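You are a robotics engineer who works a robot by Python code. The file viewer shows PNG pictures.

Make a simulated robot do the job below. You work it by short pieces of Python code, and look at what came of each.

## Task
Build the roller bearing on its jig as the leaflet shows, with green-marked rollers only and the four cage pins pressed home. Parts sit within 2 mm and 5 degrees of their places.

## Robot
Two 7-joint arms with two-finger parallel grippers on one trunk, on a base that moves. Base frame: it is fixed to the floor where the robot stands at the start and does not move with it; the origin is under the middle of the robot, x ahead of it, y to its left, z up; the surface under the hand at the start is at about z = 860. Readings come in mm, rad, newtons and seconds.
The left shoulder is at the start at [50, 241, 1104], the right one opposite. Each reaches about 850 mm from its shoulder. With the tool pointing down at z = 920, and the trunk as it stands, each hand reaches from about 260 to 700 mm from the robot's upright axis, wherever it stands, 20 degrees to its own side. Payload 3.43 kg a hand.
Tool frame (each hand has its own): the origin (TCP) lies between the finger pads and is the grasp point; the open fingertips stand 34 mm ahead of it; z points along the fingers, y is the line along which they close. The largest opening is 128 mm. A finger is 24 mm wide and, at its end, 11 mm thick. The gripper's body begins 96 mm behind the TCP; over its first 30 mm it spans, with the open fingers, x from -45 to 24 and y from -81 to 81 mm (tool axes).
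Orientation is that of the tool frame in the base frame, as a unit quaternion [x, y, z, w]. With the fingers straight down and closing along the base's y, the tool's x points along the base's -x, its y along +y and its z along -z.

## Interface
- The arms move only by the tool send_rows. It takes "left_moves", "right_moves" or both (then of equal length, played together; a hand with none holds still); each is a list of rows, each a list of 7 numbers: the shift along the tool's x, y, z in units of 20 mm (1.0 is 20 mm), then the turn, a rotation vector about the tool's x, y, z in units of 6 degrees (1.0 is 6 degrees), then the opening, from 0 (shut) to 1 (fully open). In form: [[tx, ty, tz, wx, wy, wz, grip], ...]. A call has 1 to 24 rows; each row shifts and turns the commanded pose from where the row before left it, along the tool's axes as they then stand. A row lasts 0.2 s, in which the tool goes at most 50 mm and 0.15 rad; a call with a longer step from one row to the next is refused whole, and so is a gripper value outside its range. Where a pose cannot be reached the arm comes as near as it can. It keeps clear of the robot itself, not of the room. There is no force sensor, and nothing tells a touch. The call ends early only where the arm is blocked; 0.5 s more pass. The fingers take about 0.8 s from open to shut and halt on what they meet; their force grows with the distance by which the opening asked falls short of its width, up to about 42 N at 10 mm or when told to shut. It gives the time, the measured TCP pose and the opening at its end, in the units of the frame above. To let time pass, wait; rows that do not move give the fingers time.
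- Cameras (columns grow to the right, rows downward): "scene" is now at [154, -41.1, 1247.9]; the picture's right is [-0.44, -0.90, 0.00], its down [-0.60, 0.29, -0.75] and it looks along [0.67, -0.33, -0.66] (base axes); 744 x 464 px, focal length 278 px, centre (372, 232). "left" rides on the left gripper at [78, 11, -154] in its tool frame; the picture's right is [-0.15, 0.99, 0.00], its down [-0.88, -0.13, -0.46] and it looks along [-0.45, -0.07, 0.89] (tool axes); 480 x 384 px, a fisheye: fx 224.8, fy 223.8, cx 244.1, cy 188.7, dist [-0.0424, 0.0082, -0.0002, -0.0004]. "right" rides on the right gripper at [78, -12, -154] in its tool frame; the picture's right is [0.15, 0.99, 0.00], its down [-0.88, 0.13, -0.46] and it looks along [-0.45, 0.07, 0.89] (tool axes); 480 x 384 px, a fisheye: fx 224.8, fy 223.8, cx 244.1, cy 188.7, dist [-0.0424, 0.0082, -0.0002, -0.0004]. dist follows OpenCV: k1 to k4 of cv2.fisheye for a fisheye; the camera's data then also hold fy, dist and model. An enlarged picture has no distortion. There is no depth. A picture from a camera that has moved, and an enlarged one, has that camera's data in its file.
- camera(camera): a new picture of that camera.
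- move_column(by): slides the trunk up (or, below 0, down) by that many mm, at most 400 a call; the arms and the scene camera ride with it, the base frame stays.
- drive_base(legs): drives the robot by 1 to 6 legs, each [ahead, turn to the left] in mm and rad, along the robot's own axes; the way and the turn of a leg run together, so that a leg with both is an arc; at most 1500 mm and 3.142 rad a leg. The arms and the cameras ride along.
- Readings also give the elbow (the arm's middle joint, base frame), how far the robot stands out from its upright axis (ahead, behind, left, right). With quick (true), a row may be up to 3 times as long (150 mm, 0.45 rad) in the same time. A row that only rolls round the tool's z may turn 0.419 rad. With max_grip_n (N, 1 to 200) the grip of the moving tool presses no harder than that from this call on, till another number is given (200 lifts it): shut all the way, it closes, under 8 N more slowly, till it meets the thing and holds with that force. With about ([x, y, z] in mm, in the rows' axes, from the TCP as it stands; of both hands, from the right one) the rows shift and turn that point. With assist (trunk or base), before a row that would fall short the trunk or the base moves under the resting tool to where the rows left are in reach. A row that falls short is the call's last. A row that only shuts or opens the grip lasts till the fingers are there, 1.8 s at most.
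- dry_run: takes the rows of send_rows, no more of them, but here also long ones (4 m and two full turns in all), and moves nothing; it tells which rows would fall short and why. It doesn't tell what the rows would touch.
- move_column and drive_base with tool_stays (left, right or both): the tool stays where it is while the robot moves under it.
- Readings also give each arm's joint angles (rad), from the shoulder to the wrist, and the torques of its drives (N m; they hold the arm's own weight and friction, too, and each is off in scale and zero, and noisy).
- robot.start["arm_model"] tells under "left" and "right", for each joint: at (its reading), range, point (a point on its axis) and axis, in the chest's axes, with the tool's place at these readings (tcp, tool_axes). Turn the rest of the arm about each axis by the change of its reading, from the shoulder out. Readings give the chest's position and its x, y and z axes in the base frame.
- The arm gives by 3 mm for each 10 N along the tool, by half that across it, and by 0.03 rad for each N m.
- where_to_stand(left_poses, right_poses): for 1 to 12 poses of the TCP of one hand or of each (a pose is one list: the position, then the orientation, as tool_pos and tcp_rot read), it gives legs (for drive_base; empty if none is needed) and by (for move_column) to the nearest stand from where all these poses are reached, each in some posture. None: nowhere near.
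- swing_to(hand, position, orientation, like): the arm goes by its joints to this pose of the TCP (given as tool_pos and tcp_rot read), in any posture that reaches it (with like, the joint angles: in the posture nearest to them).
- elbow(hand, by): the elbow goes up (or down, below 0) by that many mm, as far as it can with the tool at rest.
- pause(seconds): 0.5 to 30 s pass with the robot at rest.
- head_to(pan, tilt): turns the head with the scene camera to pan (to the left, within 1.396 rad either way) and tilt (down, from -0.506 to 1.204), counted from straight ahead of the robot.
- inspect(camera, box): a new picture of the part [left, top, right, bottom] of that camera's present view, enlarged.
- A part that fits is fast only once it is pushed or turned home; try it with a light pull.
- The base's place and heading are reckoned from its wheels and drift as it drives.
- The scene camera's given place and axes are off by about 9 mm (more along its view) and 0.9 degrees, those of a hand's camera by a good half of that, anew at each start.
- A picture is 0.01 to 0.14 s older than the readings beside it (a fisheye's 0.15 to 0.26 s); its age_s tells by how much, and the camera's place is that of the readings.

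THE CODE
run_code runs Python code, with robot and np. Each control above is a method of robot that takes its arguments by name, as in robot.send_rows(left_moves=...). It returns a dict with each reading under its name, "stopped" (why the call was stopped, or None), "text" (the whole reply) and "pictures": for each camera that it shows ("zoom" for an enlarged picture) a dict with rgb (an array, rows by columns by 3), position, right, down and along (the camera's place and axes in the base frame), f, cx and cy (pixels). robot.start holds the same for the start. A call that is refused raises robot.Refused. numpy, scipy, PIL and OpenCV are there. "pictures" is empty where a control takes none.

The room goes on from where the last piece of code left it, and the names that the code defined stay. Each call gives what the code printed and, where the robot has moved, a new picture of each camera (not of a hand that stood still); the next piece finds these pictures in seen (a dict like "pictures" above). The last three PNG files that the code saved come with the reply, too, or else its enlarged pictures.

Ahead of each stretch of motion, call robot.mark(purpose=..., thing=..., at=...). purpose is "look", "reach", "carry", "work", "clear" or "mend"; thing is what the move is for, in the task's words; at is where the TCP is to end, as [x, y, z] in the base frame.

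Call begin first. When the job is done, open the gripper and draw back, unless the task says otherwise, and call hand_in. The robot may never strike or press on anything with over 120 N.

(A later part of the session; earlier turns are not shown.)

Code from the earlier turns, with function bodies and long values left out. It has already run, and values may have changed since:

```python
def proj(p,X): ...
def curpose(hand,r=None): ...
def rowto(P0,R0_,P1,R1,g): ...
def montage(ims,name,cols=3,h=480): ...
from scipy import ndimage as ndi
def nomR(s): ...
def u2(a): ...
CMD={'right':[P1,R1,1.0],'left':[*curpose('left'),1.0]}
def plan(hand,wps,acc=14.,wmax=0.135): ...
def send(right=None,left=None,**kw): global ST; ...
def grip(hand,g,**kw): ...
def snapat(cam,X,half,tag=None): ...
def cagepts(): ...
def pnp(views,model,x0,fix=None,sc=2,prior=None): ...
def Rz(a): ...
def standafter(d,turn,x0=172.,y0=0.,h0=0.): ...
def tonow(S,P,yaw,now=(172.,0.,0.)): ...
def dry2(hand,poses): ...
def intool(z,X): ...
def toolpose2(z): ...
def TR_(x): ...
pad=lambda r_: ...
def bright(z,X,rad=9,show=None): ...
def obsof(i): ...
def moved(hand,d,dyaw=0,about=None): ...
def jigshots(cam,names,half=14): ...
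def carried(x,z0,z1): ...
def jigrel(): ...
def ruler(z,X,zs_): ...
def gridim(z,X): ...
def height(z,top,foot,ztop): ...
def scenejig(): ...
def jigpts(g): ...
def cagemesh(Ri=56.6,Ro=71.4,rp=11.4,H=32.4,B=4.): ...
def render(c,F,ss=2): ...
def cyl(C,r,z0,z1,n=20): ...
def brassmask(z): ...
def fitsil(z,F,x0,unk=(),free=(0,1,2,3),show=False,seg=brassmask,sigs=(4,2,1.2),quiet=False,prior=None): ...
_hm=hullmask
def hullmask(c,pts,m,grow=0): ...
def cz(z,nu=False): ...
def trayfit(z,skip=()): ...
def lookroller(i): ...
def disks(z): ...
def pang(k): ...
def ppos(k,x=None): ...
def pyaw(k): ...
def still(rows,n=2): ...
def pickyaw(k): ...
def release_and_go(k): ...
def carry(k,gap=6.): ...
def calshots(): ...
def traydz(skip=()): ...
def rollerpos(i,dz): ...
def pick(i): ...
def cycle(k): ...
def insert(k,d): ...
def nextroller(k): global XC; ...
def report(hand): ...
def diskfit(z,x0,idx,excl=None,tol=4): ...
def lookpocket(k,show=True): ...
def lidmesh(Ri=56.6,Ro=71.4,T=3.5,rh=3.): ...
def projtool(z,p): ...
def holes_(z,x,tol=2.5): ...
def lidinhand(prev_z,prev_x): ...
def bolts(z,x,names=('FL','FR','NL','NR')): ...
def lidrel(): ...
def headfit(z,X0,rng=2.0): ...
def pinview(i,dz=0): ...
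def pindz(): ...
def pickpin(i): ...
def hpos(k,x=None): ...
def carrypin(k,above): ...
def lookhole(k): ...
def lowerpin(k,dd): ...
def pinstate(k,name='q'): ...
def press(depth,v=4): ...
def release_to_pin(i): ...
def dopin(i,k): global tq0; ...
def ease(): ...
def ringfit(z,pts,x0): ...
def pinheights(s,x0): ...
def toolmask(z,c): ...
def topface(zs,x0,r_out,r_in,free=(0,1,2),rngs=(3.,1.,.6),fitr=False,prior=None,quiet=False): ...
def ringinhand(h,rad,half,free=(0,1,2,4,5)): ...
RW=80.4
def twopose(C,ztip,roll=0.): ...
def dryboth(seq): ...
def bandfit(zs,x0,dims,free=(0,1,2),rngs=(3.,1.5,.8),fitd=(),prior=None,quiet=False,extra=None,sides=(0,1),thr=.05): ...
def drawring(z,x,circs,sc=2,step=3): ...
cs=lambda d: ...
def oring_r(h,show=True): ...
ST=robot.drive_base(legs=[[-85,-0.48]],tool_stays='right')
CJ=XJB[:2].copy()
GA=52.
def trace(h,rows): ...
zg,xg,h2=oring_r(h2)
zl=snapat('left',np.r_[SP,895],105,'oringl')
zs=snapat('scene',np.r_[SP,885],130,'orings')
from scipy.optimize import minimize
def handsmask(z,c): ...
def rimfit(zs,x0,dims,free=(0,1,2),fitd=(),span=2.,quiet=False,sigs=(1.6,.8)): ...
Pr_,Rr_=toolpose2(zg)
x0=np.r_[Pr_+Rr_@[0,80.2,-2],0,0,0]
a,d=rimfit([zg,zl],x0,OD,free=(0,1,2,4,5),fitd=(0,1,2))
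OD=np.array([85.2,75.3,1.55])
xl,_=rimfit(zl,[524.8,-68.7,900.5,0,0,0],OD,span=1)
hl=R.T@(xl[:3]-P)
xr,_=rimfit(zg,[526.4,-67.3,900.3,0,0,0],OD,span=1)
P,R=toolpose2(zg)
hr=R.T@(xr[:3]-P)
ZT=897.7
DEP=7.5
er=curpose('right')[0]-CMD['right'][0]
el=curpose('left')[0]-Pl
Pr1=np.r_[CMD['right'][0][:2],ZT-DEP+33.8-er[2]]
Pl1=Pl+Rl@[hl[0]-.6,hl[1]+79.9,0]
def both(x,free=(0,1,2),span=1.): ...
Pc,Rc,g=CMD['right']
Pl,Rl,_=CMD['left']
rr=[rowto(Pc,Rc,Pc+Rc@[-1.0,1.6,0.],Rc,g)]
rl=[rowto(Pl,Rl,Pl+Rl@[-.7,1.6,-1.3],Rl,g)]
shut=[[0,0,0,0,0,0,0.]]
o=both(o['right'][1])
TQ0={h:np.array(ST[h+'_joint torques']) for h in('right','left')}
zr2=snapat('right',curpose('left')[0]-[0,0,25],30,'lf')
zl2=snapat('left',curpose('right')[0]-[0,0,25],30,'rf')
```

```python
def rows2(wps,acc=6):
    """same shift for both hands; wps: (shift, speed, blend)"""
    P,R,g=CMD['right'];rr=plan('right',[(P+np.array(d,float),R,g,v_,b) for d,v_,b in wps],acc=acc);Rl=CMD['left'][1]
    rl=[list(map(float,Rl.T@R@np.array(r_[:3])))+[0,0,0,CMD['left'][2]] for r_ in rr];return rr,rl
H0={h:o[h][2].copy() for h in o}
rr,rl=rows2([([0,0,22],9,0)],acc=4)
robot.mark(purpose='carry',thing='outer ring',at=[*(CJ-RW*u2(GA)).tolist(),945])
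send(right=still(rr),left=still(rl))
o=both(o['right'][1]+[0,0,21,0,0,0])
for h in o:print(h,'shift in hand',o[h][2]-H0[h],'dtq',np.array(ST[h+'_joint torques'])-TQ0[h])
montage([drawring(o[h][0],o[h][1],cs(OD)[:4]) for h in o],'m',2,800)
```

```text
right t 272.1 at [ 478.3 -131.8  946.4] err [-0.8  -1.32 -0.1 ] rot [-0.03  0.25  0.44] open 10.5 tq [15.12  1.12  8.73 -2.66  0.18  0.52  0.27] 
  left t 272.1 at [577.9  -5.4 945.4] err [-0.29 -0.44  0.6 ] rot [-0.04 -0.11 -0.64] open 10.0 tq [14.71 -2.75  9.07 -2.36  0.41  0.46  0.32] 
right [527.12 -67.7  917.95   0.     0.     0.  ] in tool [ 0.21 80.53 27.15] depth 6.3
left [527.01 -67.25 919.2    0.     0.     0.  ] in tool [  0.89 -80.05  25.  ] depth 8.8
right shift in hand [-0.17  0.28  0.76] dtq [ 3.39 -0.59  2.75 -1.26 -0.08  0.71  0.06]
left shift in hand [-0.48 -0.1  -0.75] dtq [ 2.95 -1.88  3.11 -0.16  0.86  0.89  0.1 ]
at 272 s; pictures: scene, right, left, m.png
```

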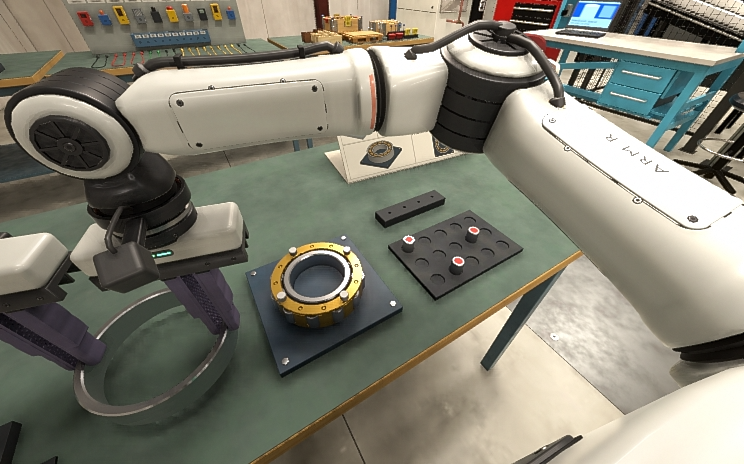

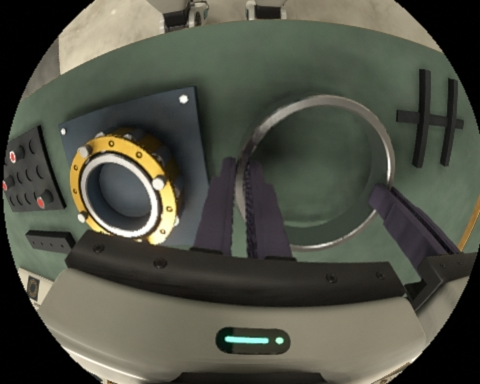

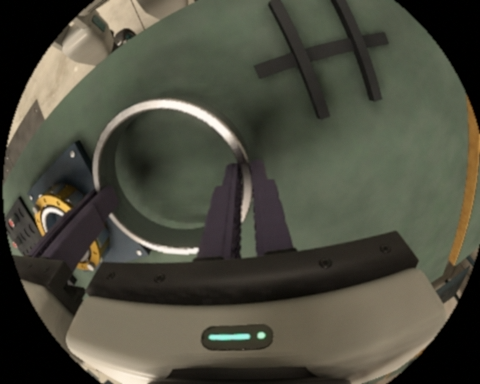

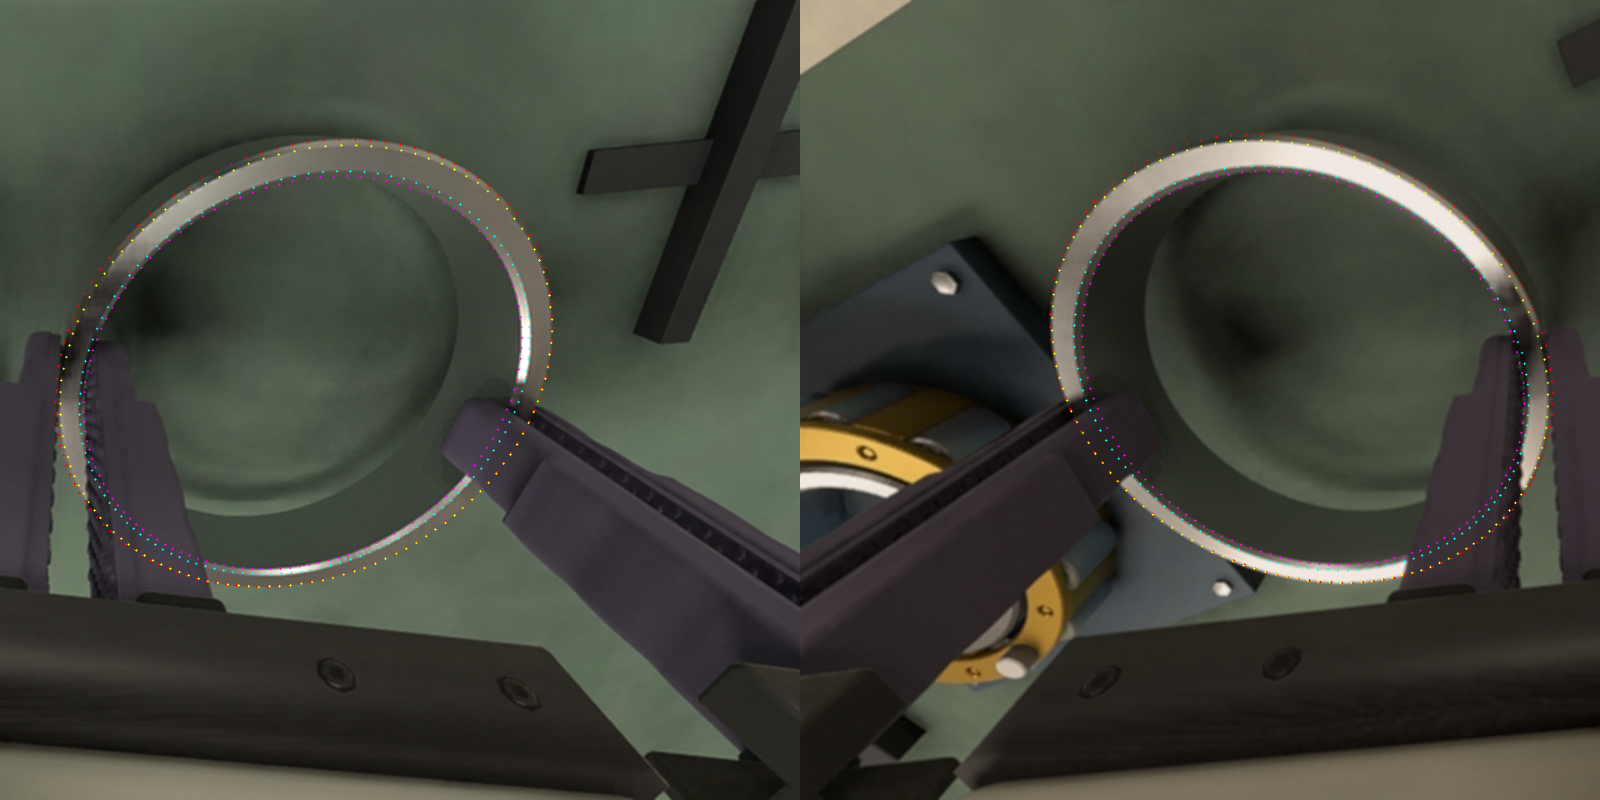

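```python
xc=(o['right'][1][:3]+o['left'][1][:3])/2;CJ=np.array([441.9,-265.2]);d=CJ-xc[:2];print(xc,d)
rr,rl=rows2([([*(d*.06),50],16,32),([*d,50],26,14),([*d,39],8,0)],acc=5)
rr=still(rr);rl=still(rl)
for (a,Ra) in trace('right',rr):
    c=xc+a-CMD['right'][0];print((c-[0,0,39]).round(),'centre dist %.0f'%np.linalg.norm(c[:2]-CJ),end=' | ')
print(robot.dry_run(left_moves=rl[:24],right_moves=rr[:24])['text'],len(rr))
```

```text
[527.07 -67.47 918.58] [ -85.17 -197.73]
[527. -68. 883.] centre dist 214 | [526. -70. 891.] centre dist 212 | [525. -73. 903.] centre dist 209 | [522. -80. 918.] centre dist 202 | [514. -97. 928.] centre dist 183 | [ 505. -119.  930.] centre dist 159 | [ 495. -143.  930.] centre dist 133 | [ 485. -166.  930.] centre dist 108 | [ 474. -190.  930.] centre dist 82 | [ 464. -213.  930.] centre dist 57 | [ 455. -234.  930.] centre dist 34 | [ 448. -250.  930.] centre dist 17 | [ 443. -262.  928.] centre dist 4 | [ 442. -265.  922.] centre dist 0 | [ 442. -265.  919.] centre dist 0 | [ 442. -265.  919.] centre dist 0 | [ 442. -265.  919.] centre dist 0 | every row is in reach 17
at 272 s; pictures: scene
```

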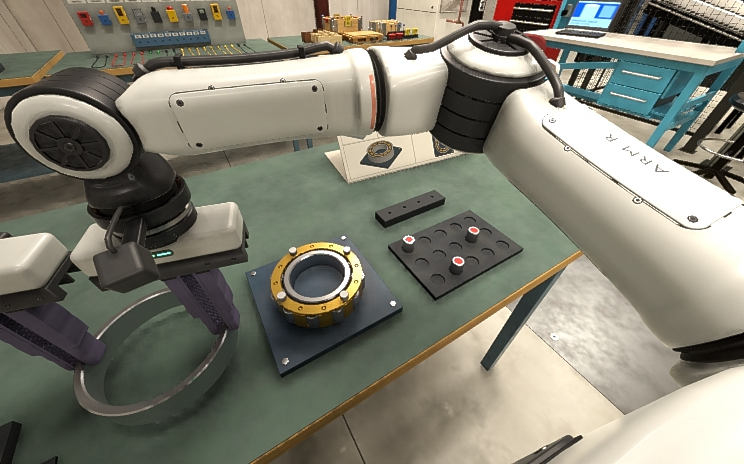

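```python
robot.mark(purpose='carry',thing='outer ring',at=[*(CJ-RW*u2(GA)).tolist(),945])
send(right=rr,left=rl)
o=both(np.r_[CJ,957,0,0,0])
for h in o:print(h,'shift in hand',o[h][2]-H0[h],'dtq',np.array(ST[h+'_joint torques'])-TQ0[h])
zs=snapat('scene',np.r_[CJ,915],135,'overs')
montage([drawring(o[h][0],o[h][1],cs(OD)[:4]) for h in o]+[zs['rgb']],'m',2,800)
```

```text
right t 276.8 at [ 393.1 -328.1  985.3] err [-0.83  0.1  -0.2 ] rot [-0.07  0.15  0.33] open 10.5 tq [13.69 -0.55  7.86 -3.21  0.19  0.19  0.48] 
  left t 276.8 at [ 491.5 -202.9  984. ] err [-1.52 -0.22  0.2 ] rot [ 0.11 -0.04 -0.17] open 10.1 tq [17.36  0.39  8.48 -3.49  0.15  0.42  0.43] 
right [ 442.48 -262.95  957.4     0.      0.      0.  ] in tool [ 0.29 80.47 27.48] depth 6.2
left [ 441.54 -263.87  959.23    0.      0.      0.  ] in tool [  1.35 -79.91  24.49] depth 9.2
right shift in hand [-0.09  0.23  1.09] dtq [ 1.96 -2.26  1.88 -1.81 -0.07  0.38  0.27]
left shift in hand [-0.01  0.04 -1.27] dtq [ 5.6   1.26  2.52 -1.29  0.6   0.85  0.21]
at 277 s; pictures: scene, right, left, m.png
```

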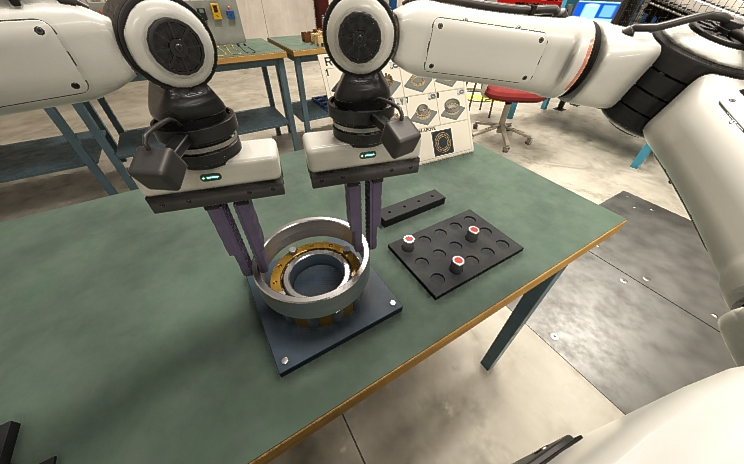

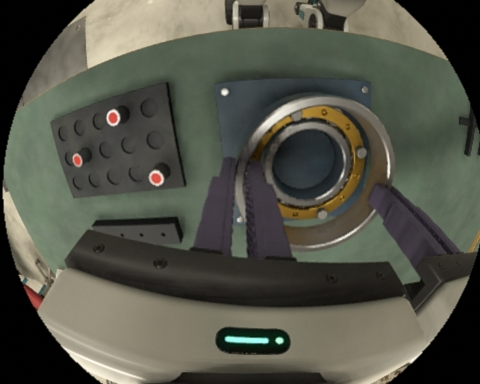

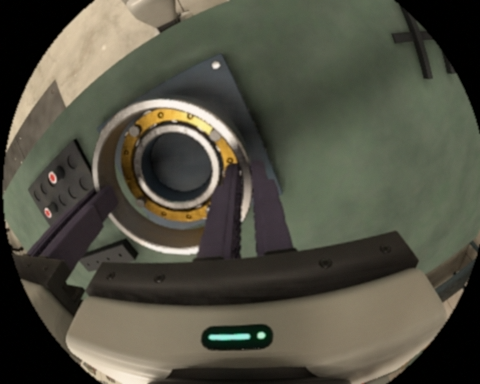

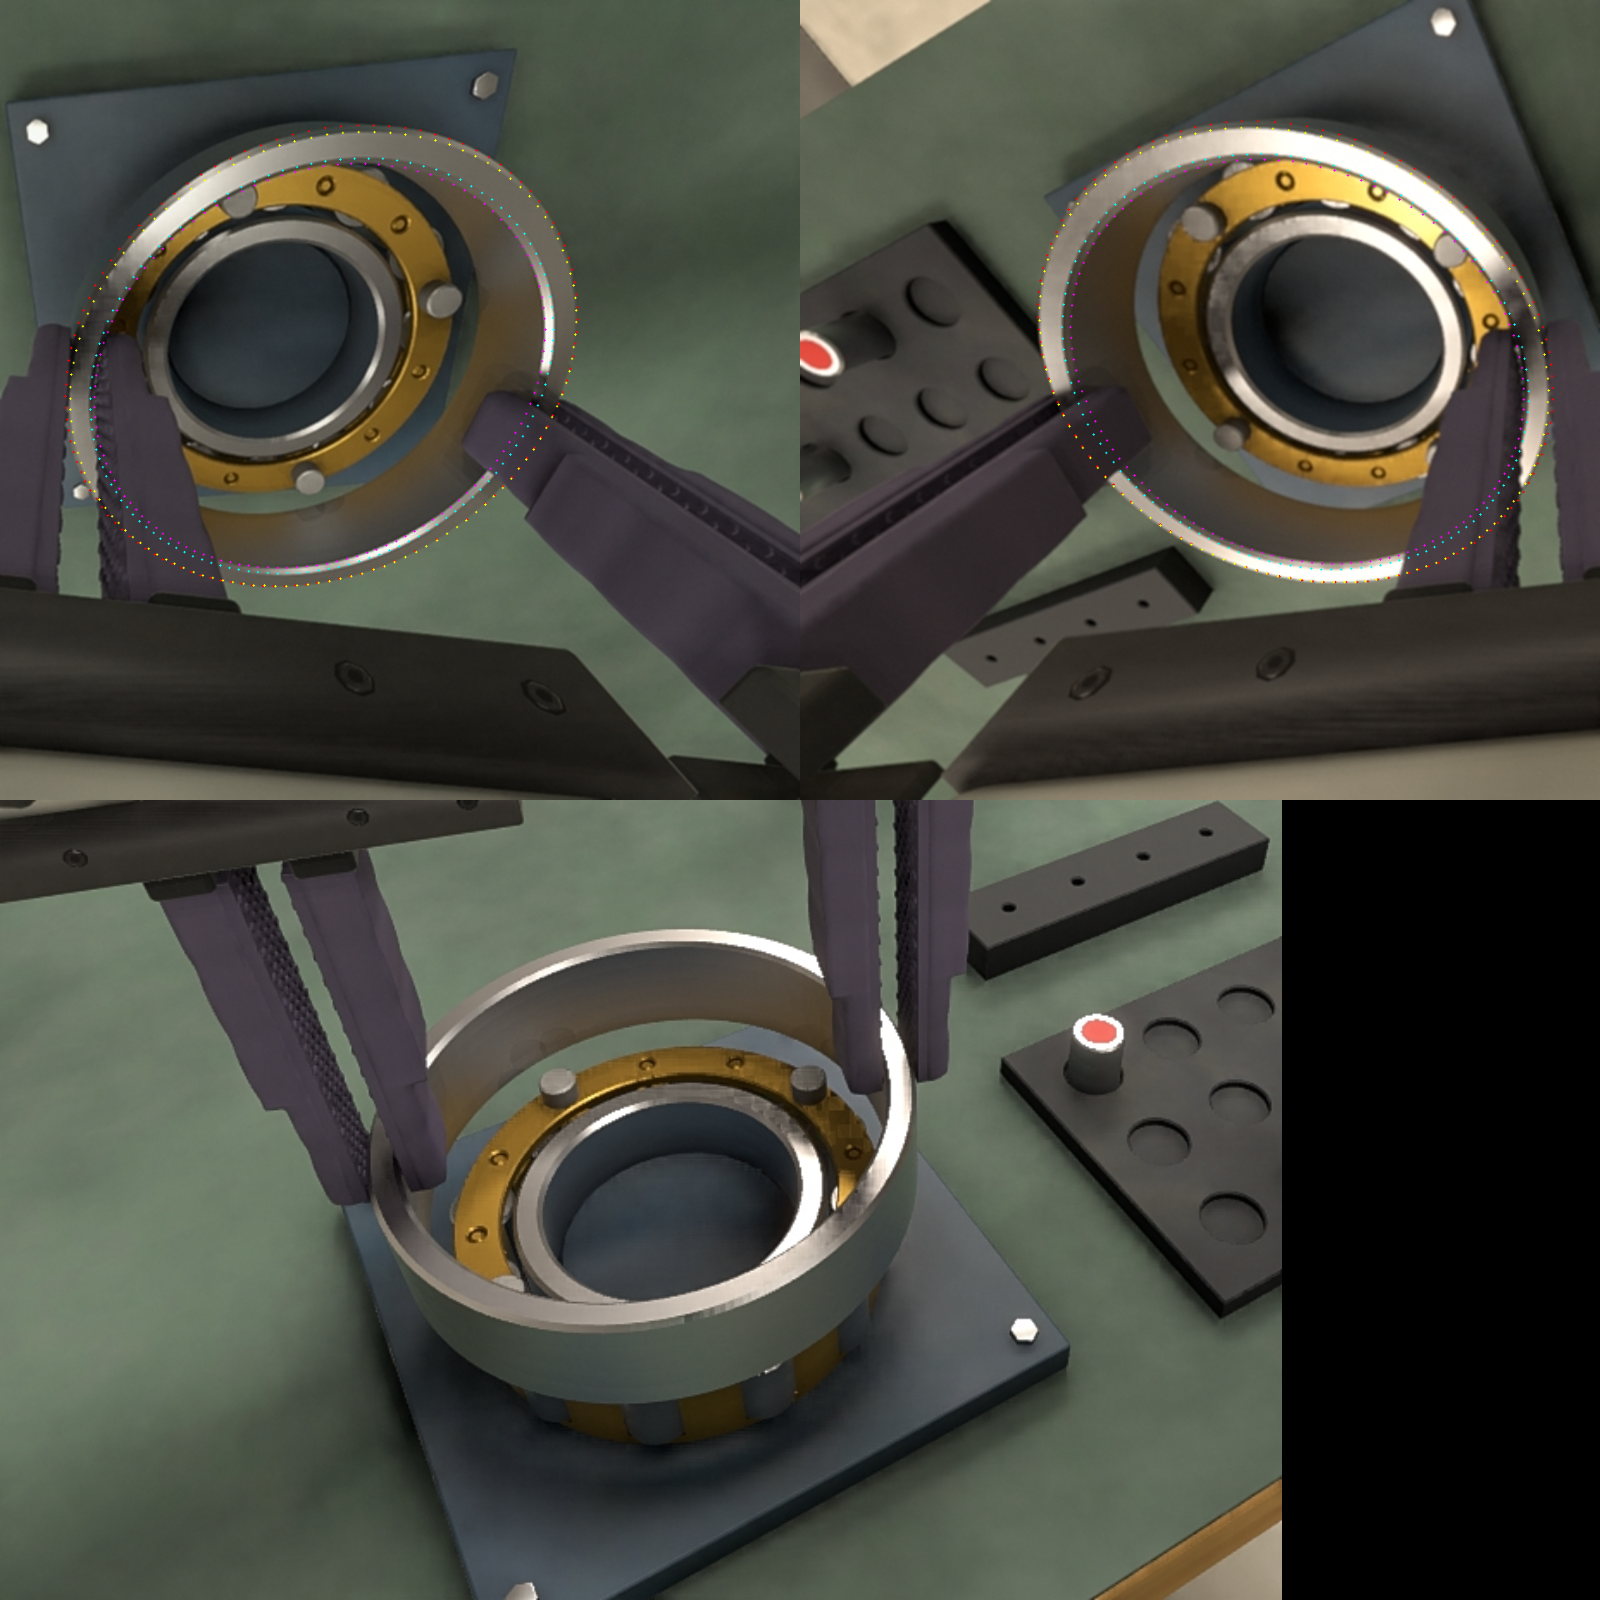

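```python
ID=np.array([52.5,42.9,1.5])
_hmask=handsmask
def ringmask(x):
    def f(z,c):
        U_=_hmask(z,c);an=np.radians(np.arange(0,361,6));T=TR_(x)
        for a,b in zip(an[:-1],an[1:]):
            _hm(c,[x[:3]+T@[r_*np.cos(t),r_*np.sin(t),dz] for t in(a,b) for r_ in(74.8,85.7) for dz in(.5,-39.5)],U_)
        return U_
    return f
def centring(ztop,zsn=None,show=True):
    global handsmask
    out={}
    for cam in('right','left','scene'):
        handsmask=_hmask
        z=snapat(cam,np.r_[CJ,ztop-(10 if cam=='scene' else 0)],112 if cam=='scene' else 100,'ctr');a,_=rimfit(z,np.r_[CJ,ztop,0,0,0],OD,span=1.5,quiet=True)
        a5,_=rimfit(z,a,OD,free=(0,1,2,4,5),span=.7,quiet=True)
        handsmask=ringmask(a);z2=snapat(cam,np.r_[CJ,911],70,'ctri');b,_=rimfit(z2,np.r_[CJ,911,0,0,0],ID,span=1.5,quiet=True);handsmask=_hmask
        out[cam]=(z,a,z2,b,a5);print(cam,'inner',b[:3],'outer-inner',a[:3]-b[:3],'| free tilt',a5[:3]-b[:3],a5[4:])
    if show:montage([drawring(v[0],v[4],cs(OD)[:4]) for v in out.values()]+[drawring(v[2],v[3],cs(ID)[:4]) for v in out.values()],'m',3,520)
    return out
ct=centring(958)
```

```text
right inner [ 440.48 -264.05  912.41] outer-inner [ 1.99  1.1  45.02] | free tilt [ 1.95  1.23 45.18] [-0.41  0.02]
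left inner [ 439.68 -264.08  913.  ] outer-inner [ 1.86  0.25 46.22] | free tilt [ 1.67 -0.06 45.35] [-0.54  0.2 ]
scene inner [ 440.95 -265.08  911.56] outer-inner [ 2.41  0.31 45.28] | free tilt [ 2.26  0.26 45.36] [-0.45  0.4 ]
at 277 s; pictures: m.png
```

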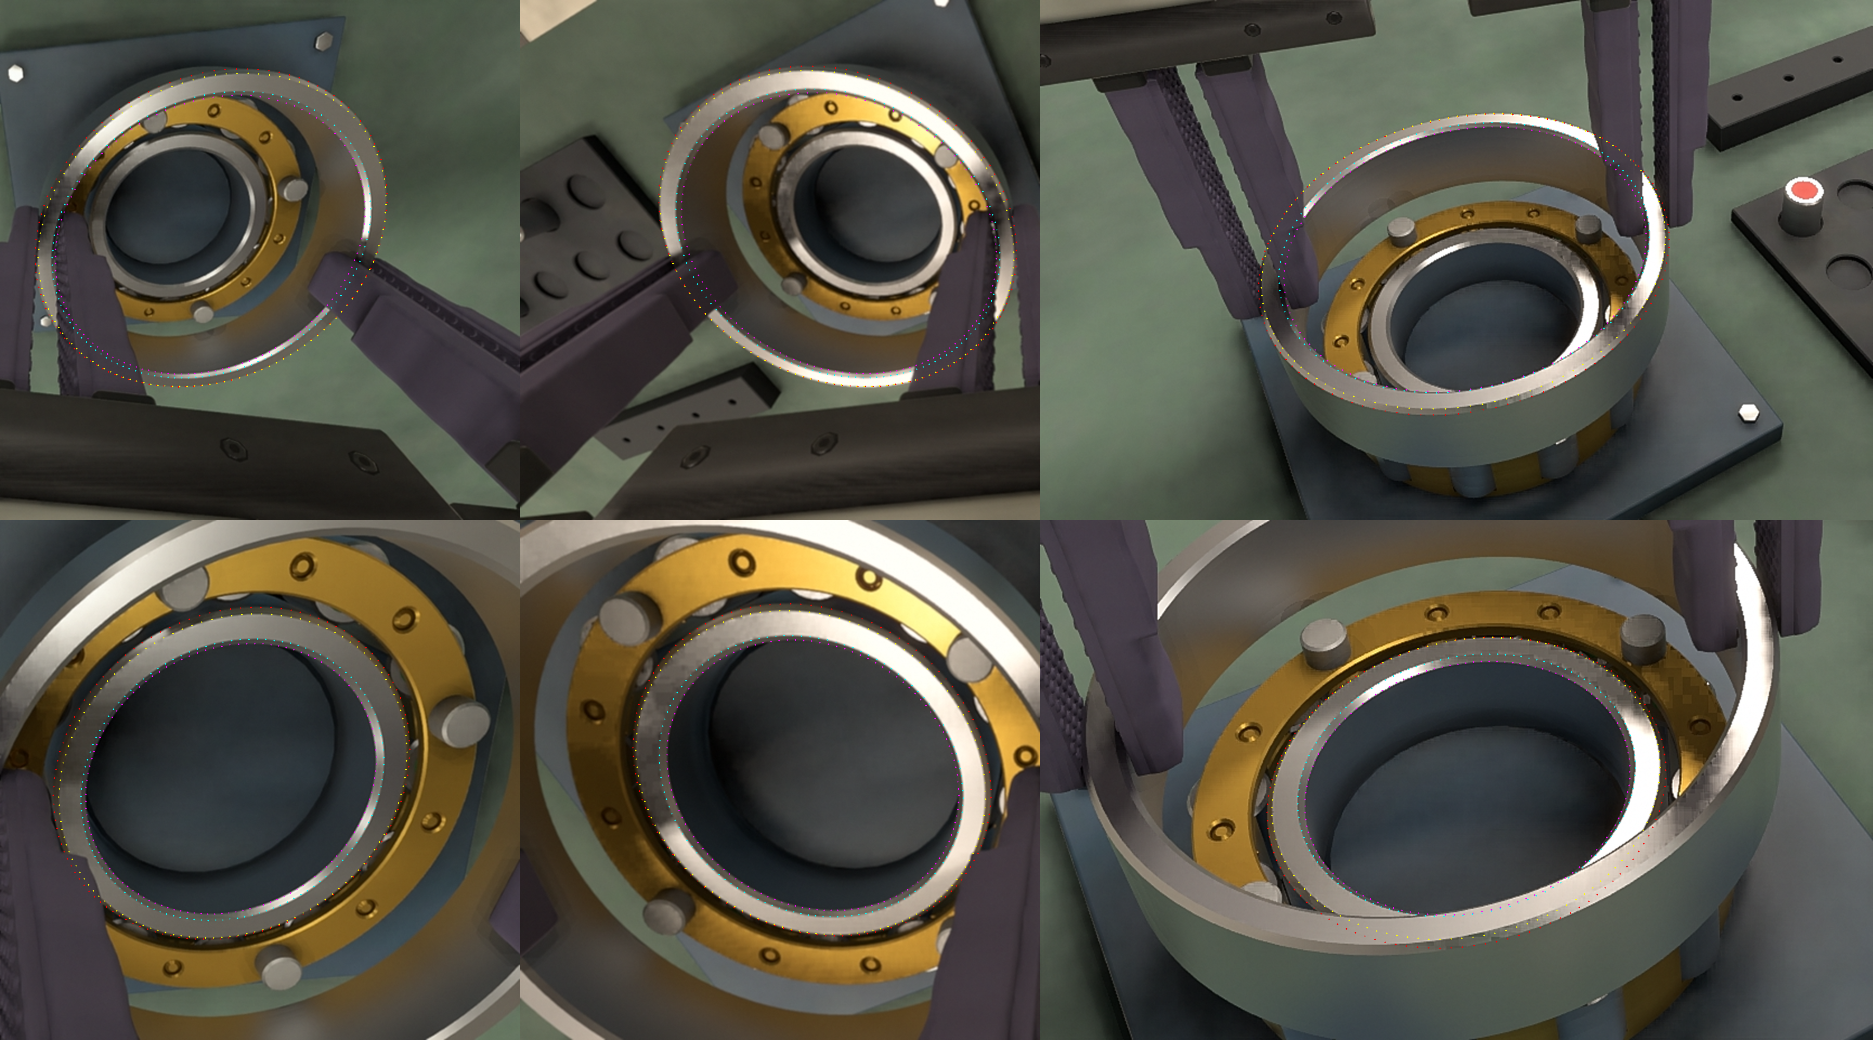

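```python
def shift2(d,dzl=0.,v=4.,acc=3,lead=None):
    d=np.array(d,float);wp=[(d,v,0)] if lead is None else [(np.r_[d[:2],d[2]*lead],v,2),(d,v,0)]
    rr,rl=rows2(wp,acc=acc);n=len(rr)
    for h,rows,sg in(('right',rr,-1),('left',rl,1)):
        e=CMD[h][1].T@[0,0,sg*dzl/2/n/20]
        for r_ in rows:r_[:3]=[float(a+b) for a,b in zip(r_[:3],e)]
    return rr,rl
rr,rl=shift2([-1.9,-.4,-9.8],1.4,lead=.4)
send(right=still(rr),left=still(rl))
ct=centring(948)
```

```text
right t 278.2 at [ 391.5 -327.8  975.5] err [-0.53  0.8   0.5 ] rot [ 0.07 -0.15  0.19] open 10.6 tq [13.01 -0.71  7.92 -3.14  0.12  0.27  0.57] 
  left t 278.2 at [ 489.9 -202.6  975.1] err [-1.22  0.48  0.4 ] rot [ 0.18 -0.18 -0.17] open 10.1 tq [17.07  0.07  9.09 -3.37  0.49  0.51  0.39] 
right inner [ 439.05 -265.49  912.19] outer-inner [-0.11  0.68 36.29] | free tilt [ 0.08  0.95 35.69] [ 0.06 -0.37]
left inner [ 439.36 -265.5   911.48] outer-inner [-0.3   0.33 36.2 ] | free tilt [-0.6   0.11 35.77] [-0.26 -0.39]
scene inner [ 440.84 -265.01  911.61] outer-inner [ 0.01  0.39 35.83] | free tilt [ 0.41  0.08 35.21] [-0.11 -0.17]
at 278 s; pictures: scene, right, left, m.png
```

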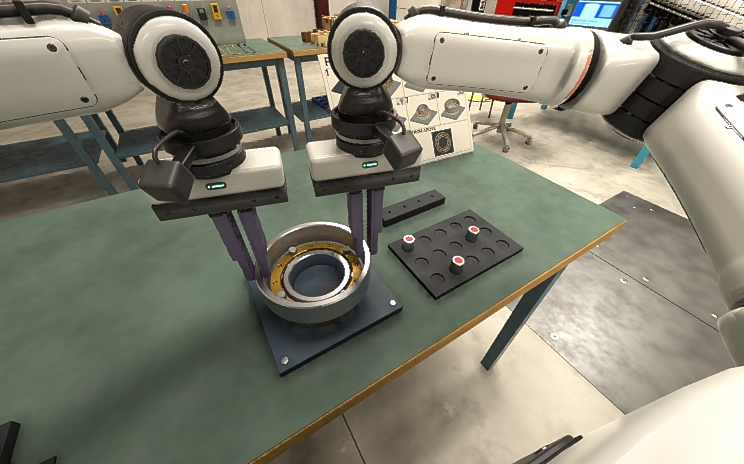

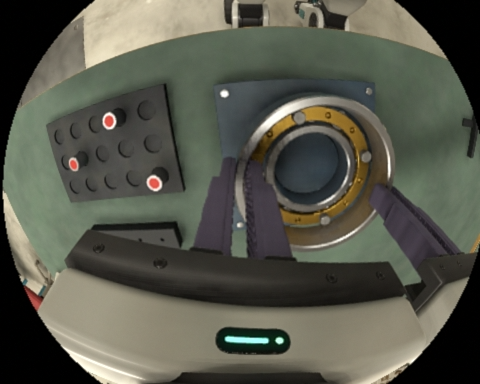

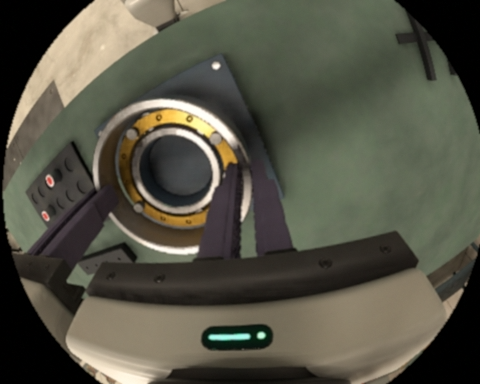

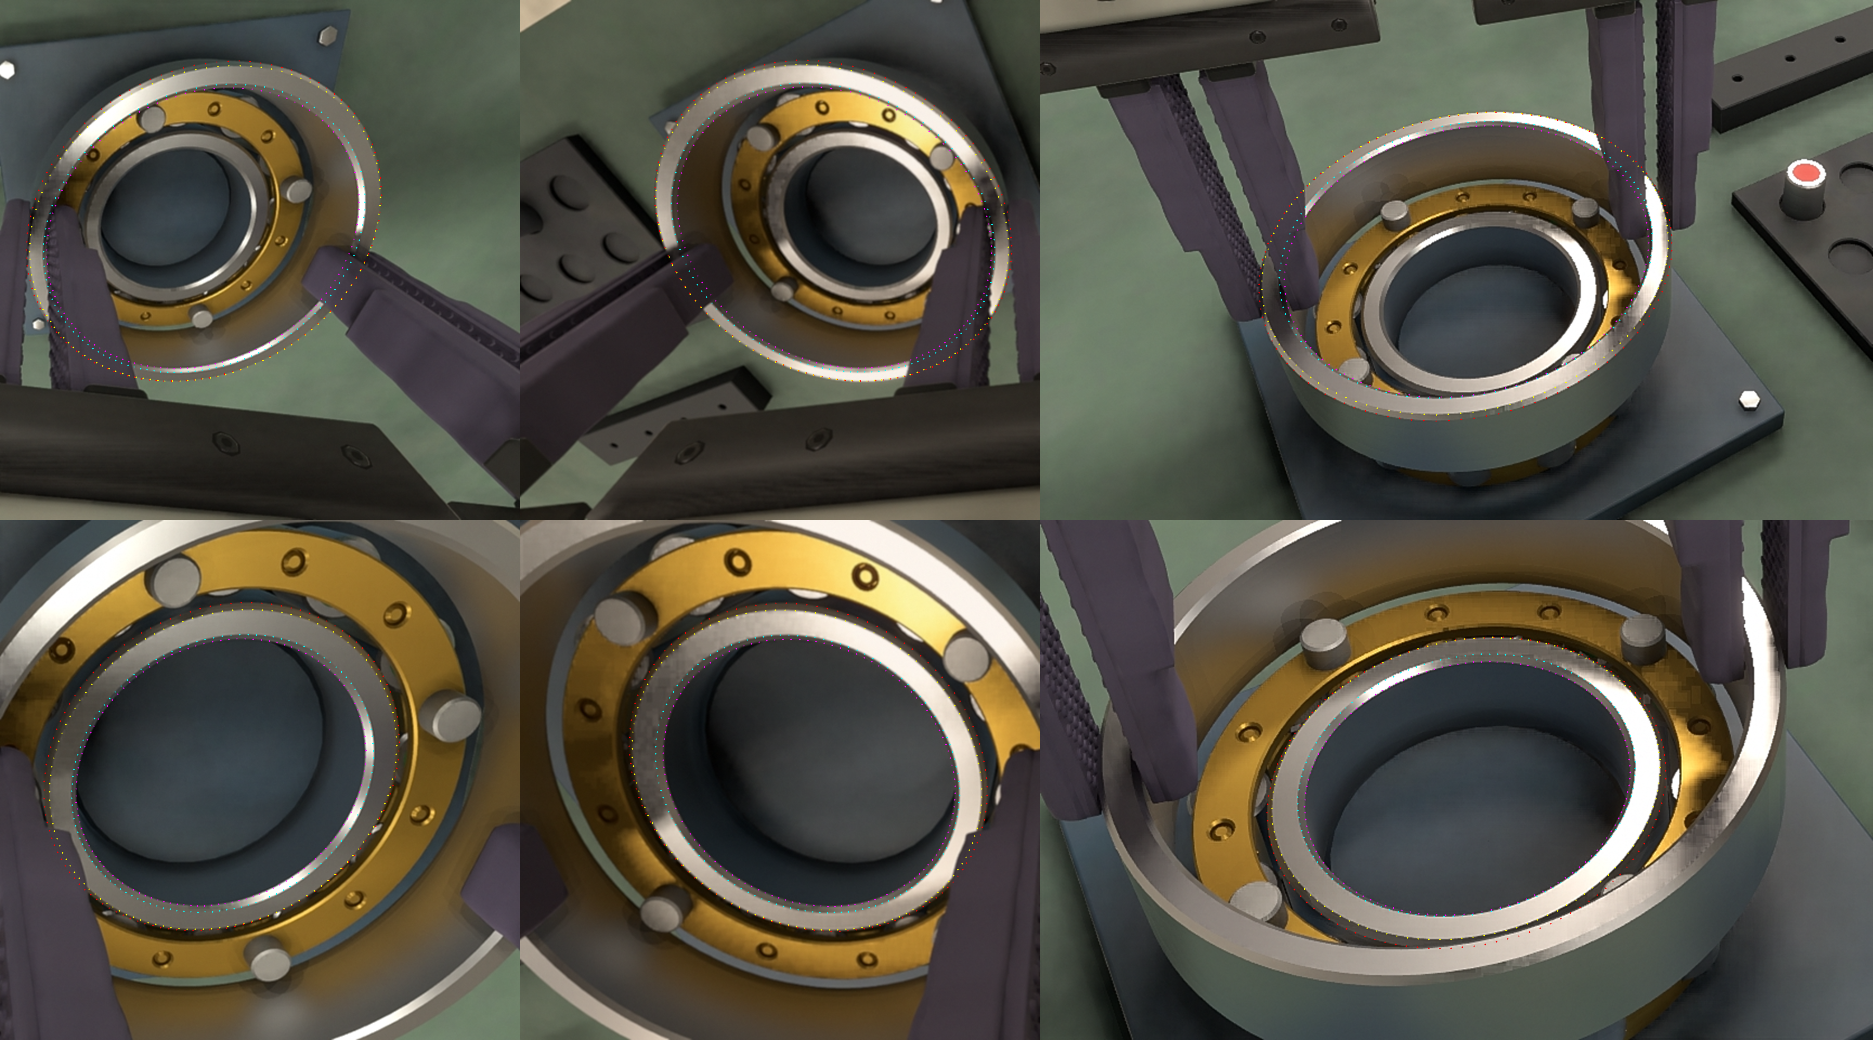

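```python
TQ1={h:np.array(ST[h+'_joint torques']) for h in('right','left')}
rr,rl=shift2([.3,-.4,-10],0.,v=3.5,lead=.25)
send(right=still(rr),left=still(rl))
for h in TQ1:print(h,'dtq',np.array(ST[h+'_joint torques'])-TQ1[h])
ct=centring(938)
```

```text
right t 279.5 at [ 391.8 -326.8  965.7] err [-0.53  2.2   0.7 ] rot [-0.04 -0.11 -0.07] open 10.6 tq [13.69 -0.9   8.23 -2.3   0.32  0.43  0.49] 
  left t 279.5 at [ 490.5 -203.2  966.3] err [-0.92  0.28  1.6 ] rot [-0.04 -0.11 -0.28] open 10.1 tq [17.22  0.03  8.84 -2.94  0.23  0.72  0.42] 
right dtq [ 0.68 -0.19  0.31  0.84  0.2   0.16 -0.08]
left dtq [ 0.15 -0.04 -0.25  0.43 -0.26  0.21  0.03]
right inner [ 439.86 -264.62  912.25] outer-inner [ 0.47  0.34 26.9 ] | free tilt [ 0.57  0.57 26.58] [-0.18 -0.25]
left inner [ 439.48 -265.04  912.48] outer-inner [ 0.16  0.04 26.89] | free tilt [-0.03 -0.09 26.67] [-0.17 -0.3 ]
scene inner [ 440.81 -264.99  911.64] outer-inner [ 0.78 -0.13 26.46] | free tilt [ 0.87 -0.23 26.28] [-0.11  0.01]
at 280 s; pictures: scene, right, left, m.png
```

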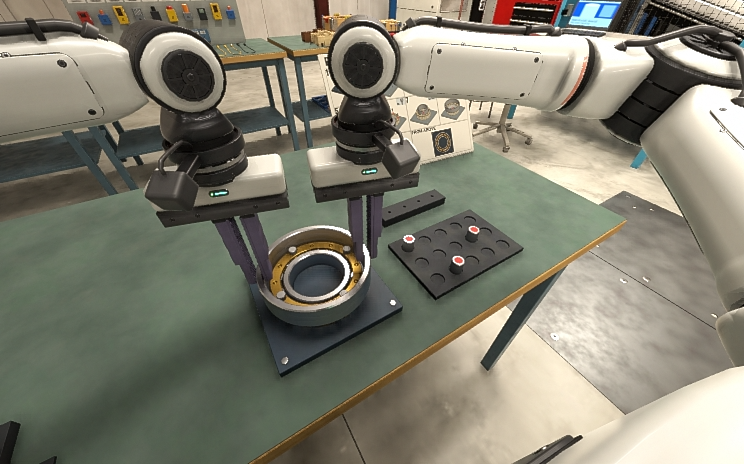

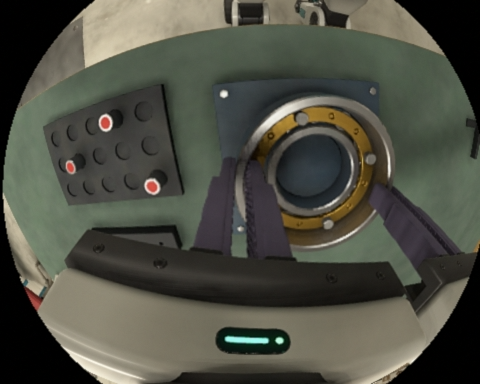

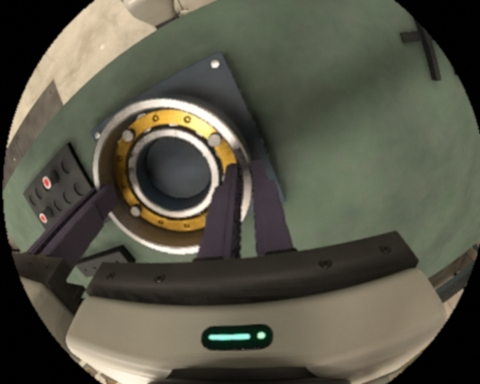

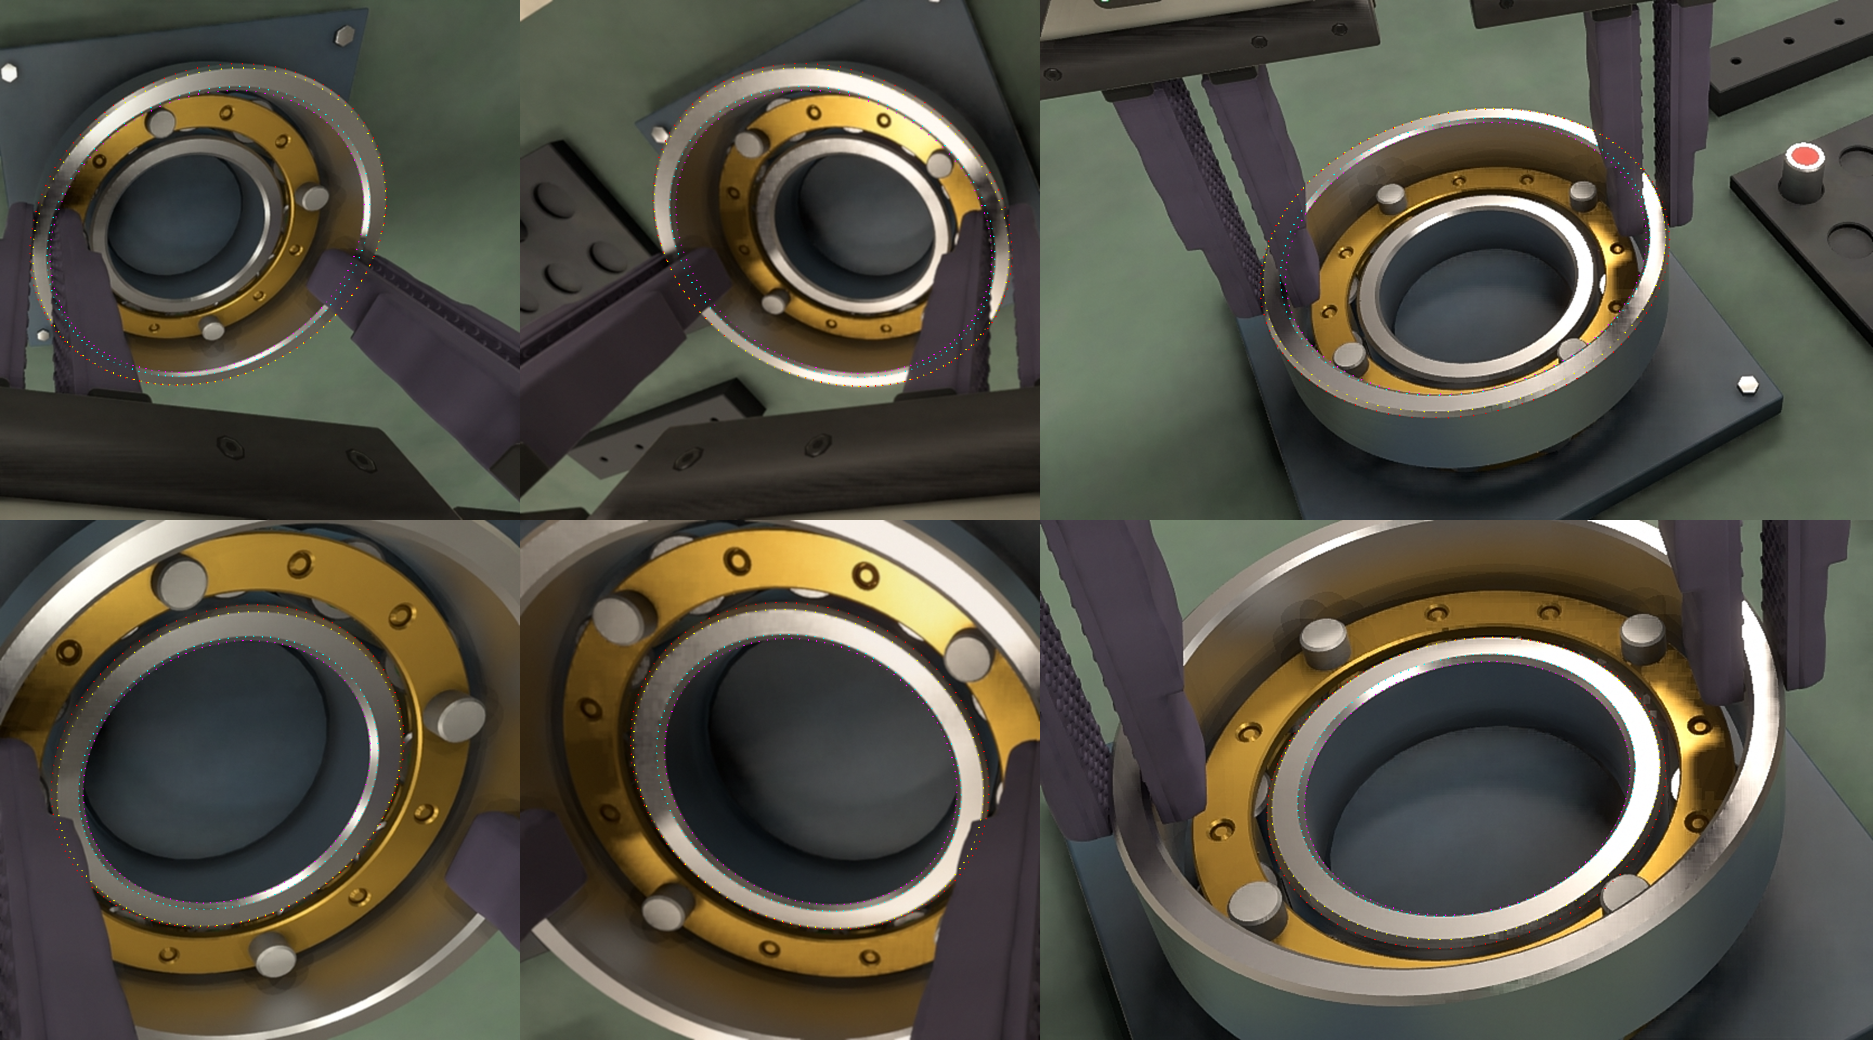

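```python
rr,rl=shift2([-.2,0,-18.2],0.,v=5)
send(right=still(rr),left=still(rl))
for h in TQ1:print(h,'dtq',np.array(ST[h+'_joint torques'])-TQ1[h])
ct=centring(920)
```

```text
right t 281.0 at [ 392.  -328.5  948. ] err [-0.13  0.5   1.2 ] rot [-0.11  0.04 -0.07] open 10.6 tq [14.16 -0.79  8.69 -2.38  0.2   0.46  0.49] 
  left t 281.0 at [ 491.2 -205.1  946.5] err [-0.02 -1.62  0.  ] rot [-0.11  0.04 -0.17] open 10.1 tq [16.73  0.5   8.74 -2.25  0.35  0.56  0.36] 
right dtq [ 1.15 -0.08  0.77  0.76  0.08  0.19 -0.08]
left dtq [-0.34  0.43 -0.35  1.12 -0.14  0.05 -0.03]
right inner [ 440.17 -266.64  912.23] outer-inner [ 0.27 -0.72  8.12] | free tilt [ 0.38 -0.46  7.84] [-0.22 -0.23]
left inner [ 439.87 -263.56  910.44] outer-inner [-0.05 -1.02  8.39] | free tilt [-0.21 -1.14  8.16] [-0.16 -0.2 ]
scene inner [ 440.92 -265.03  911.42] outer-inner [ 0.53 -1.2   7.99] | free tilt [ 0.68 -1.36  7.7 ] [-0.26  0.08]
at 281 s; pictures: scene, right, left, m.png
```

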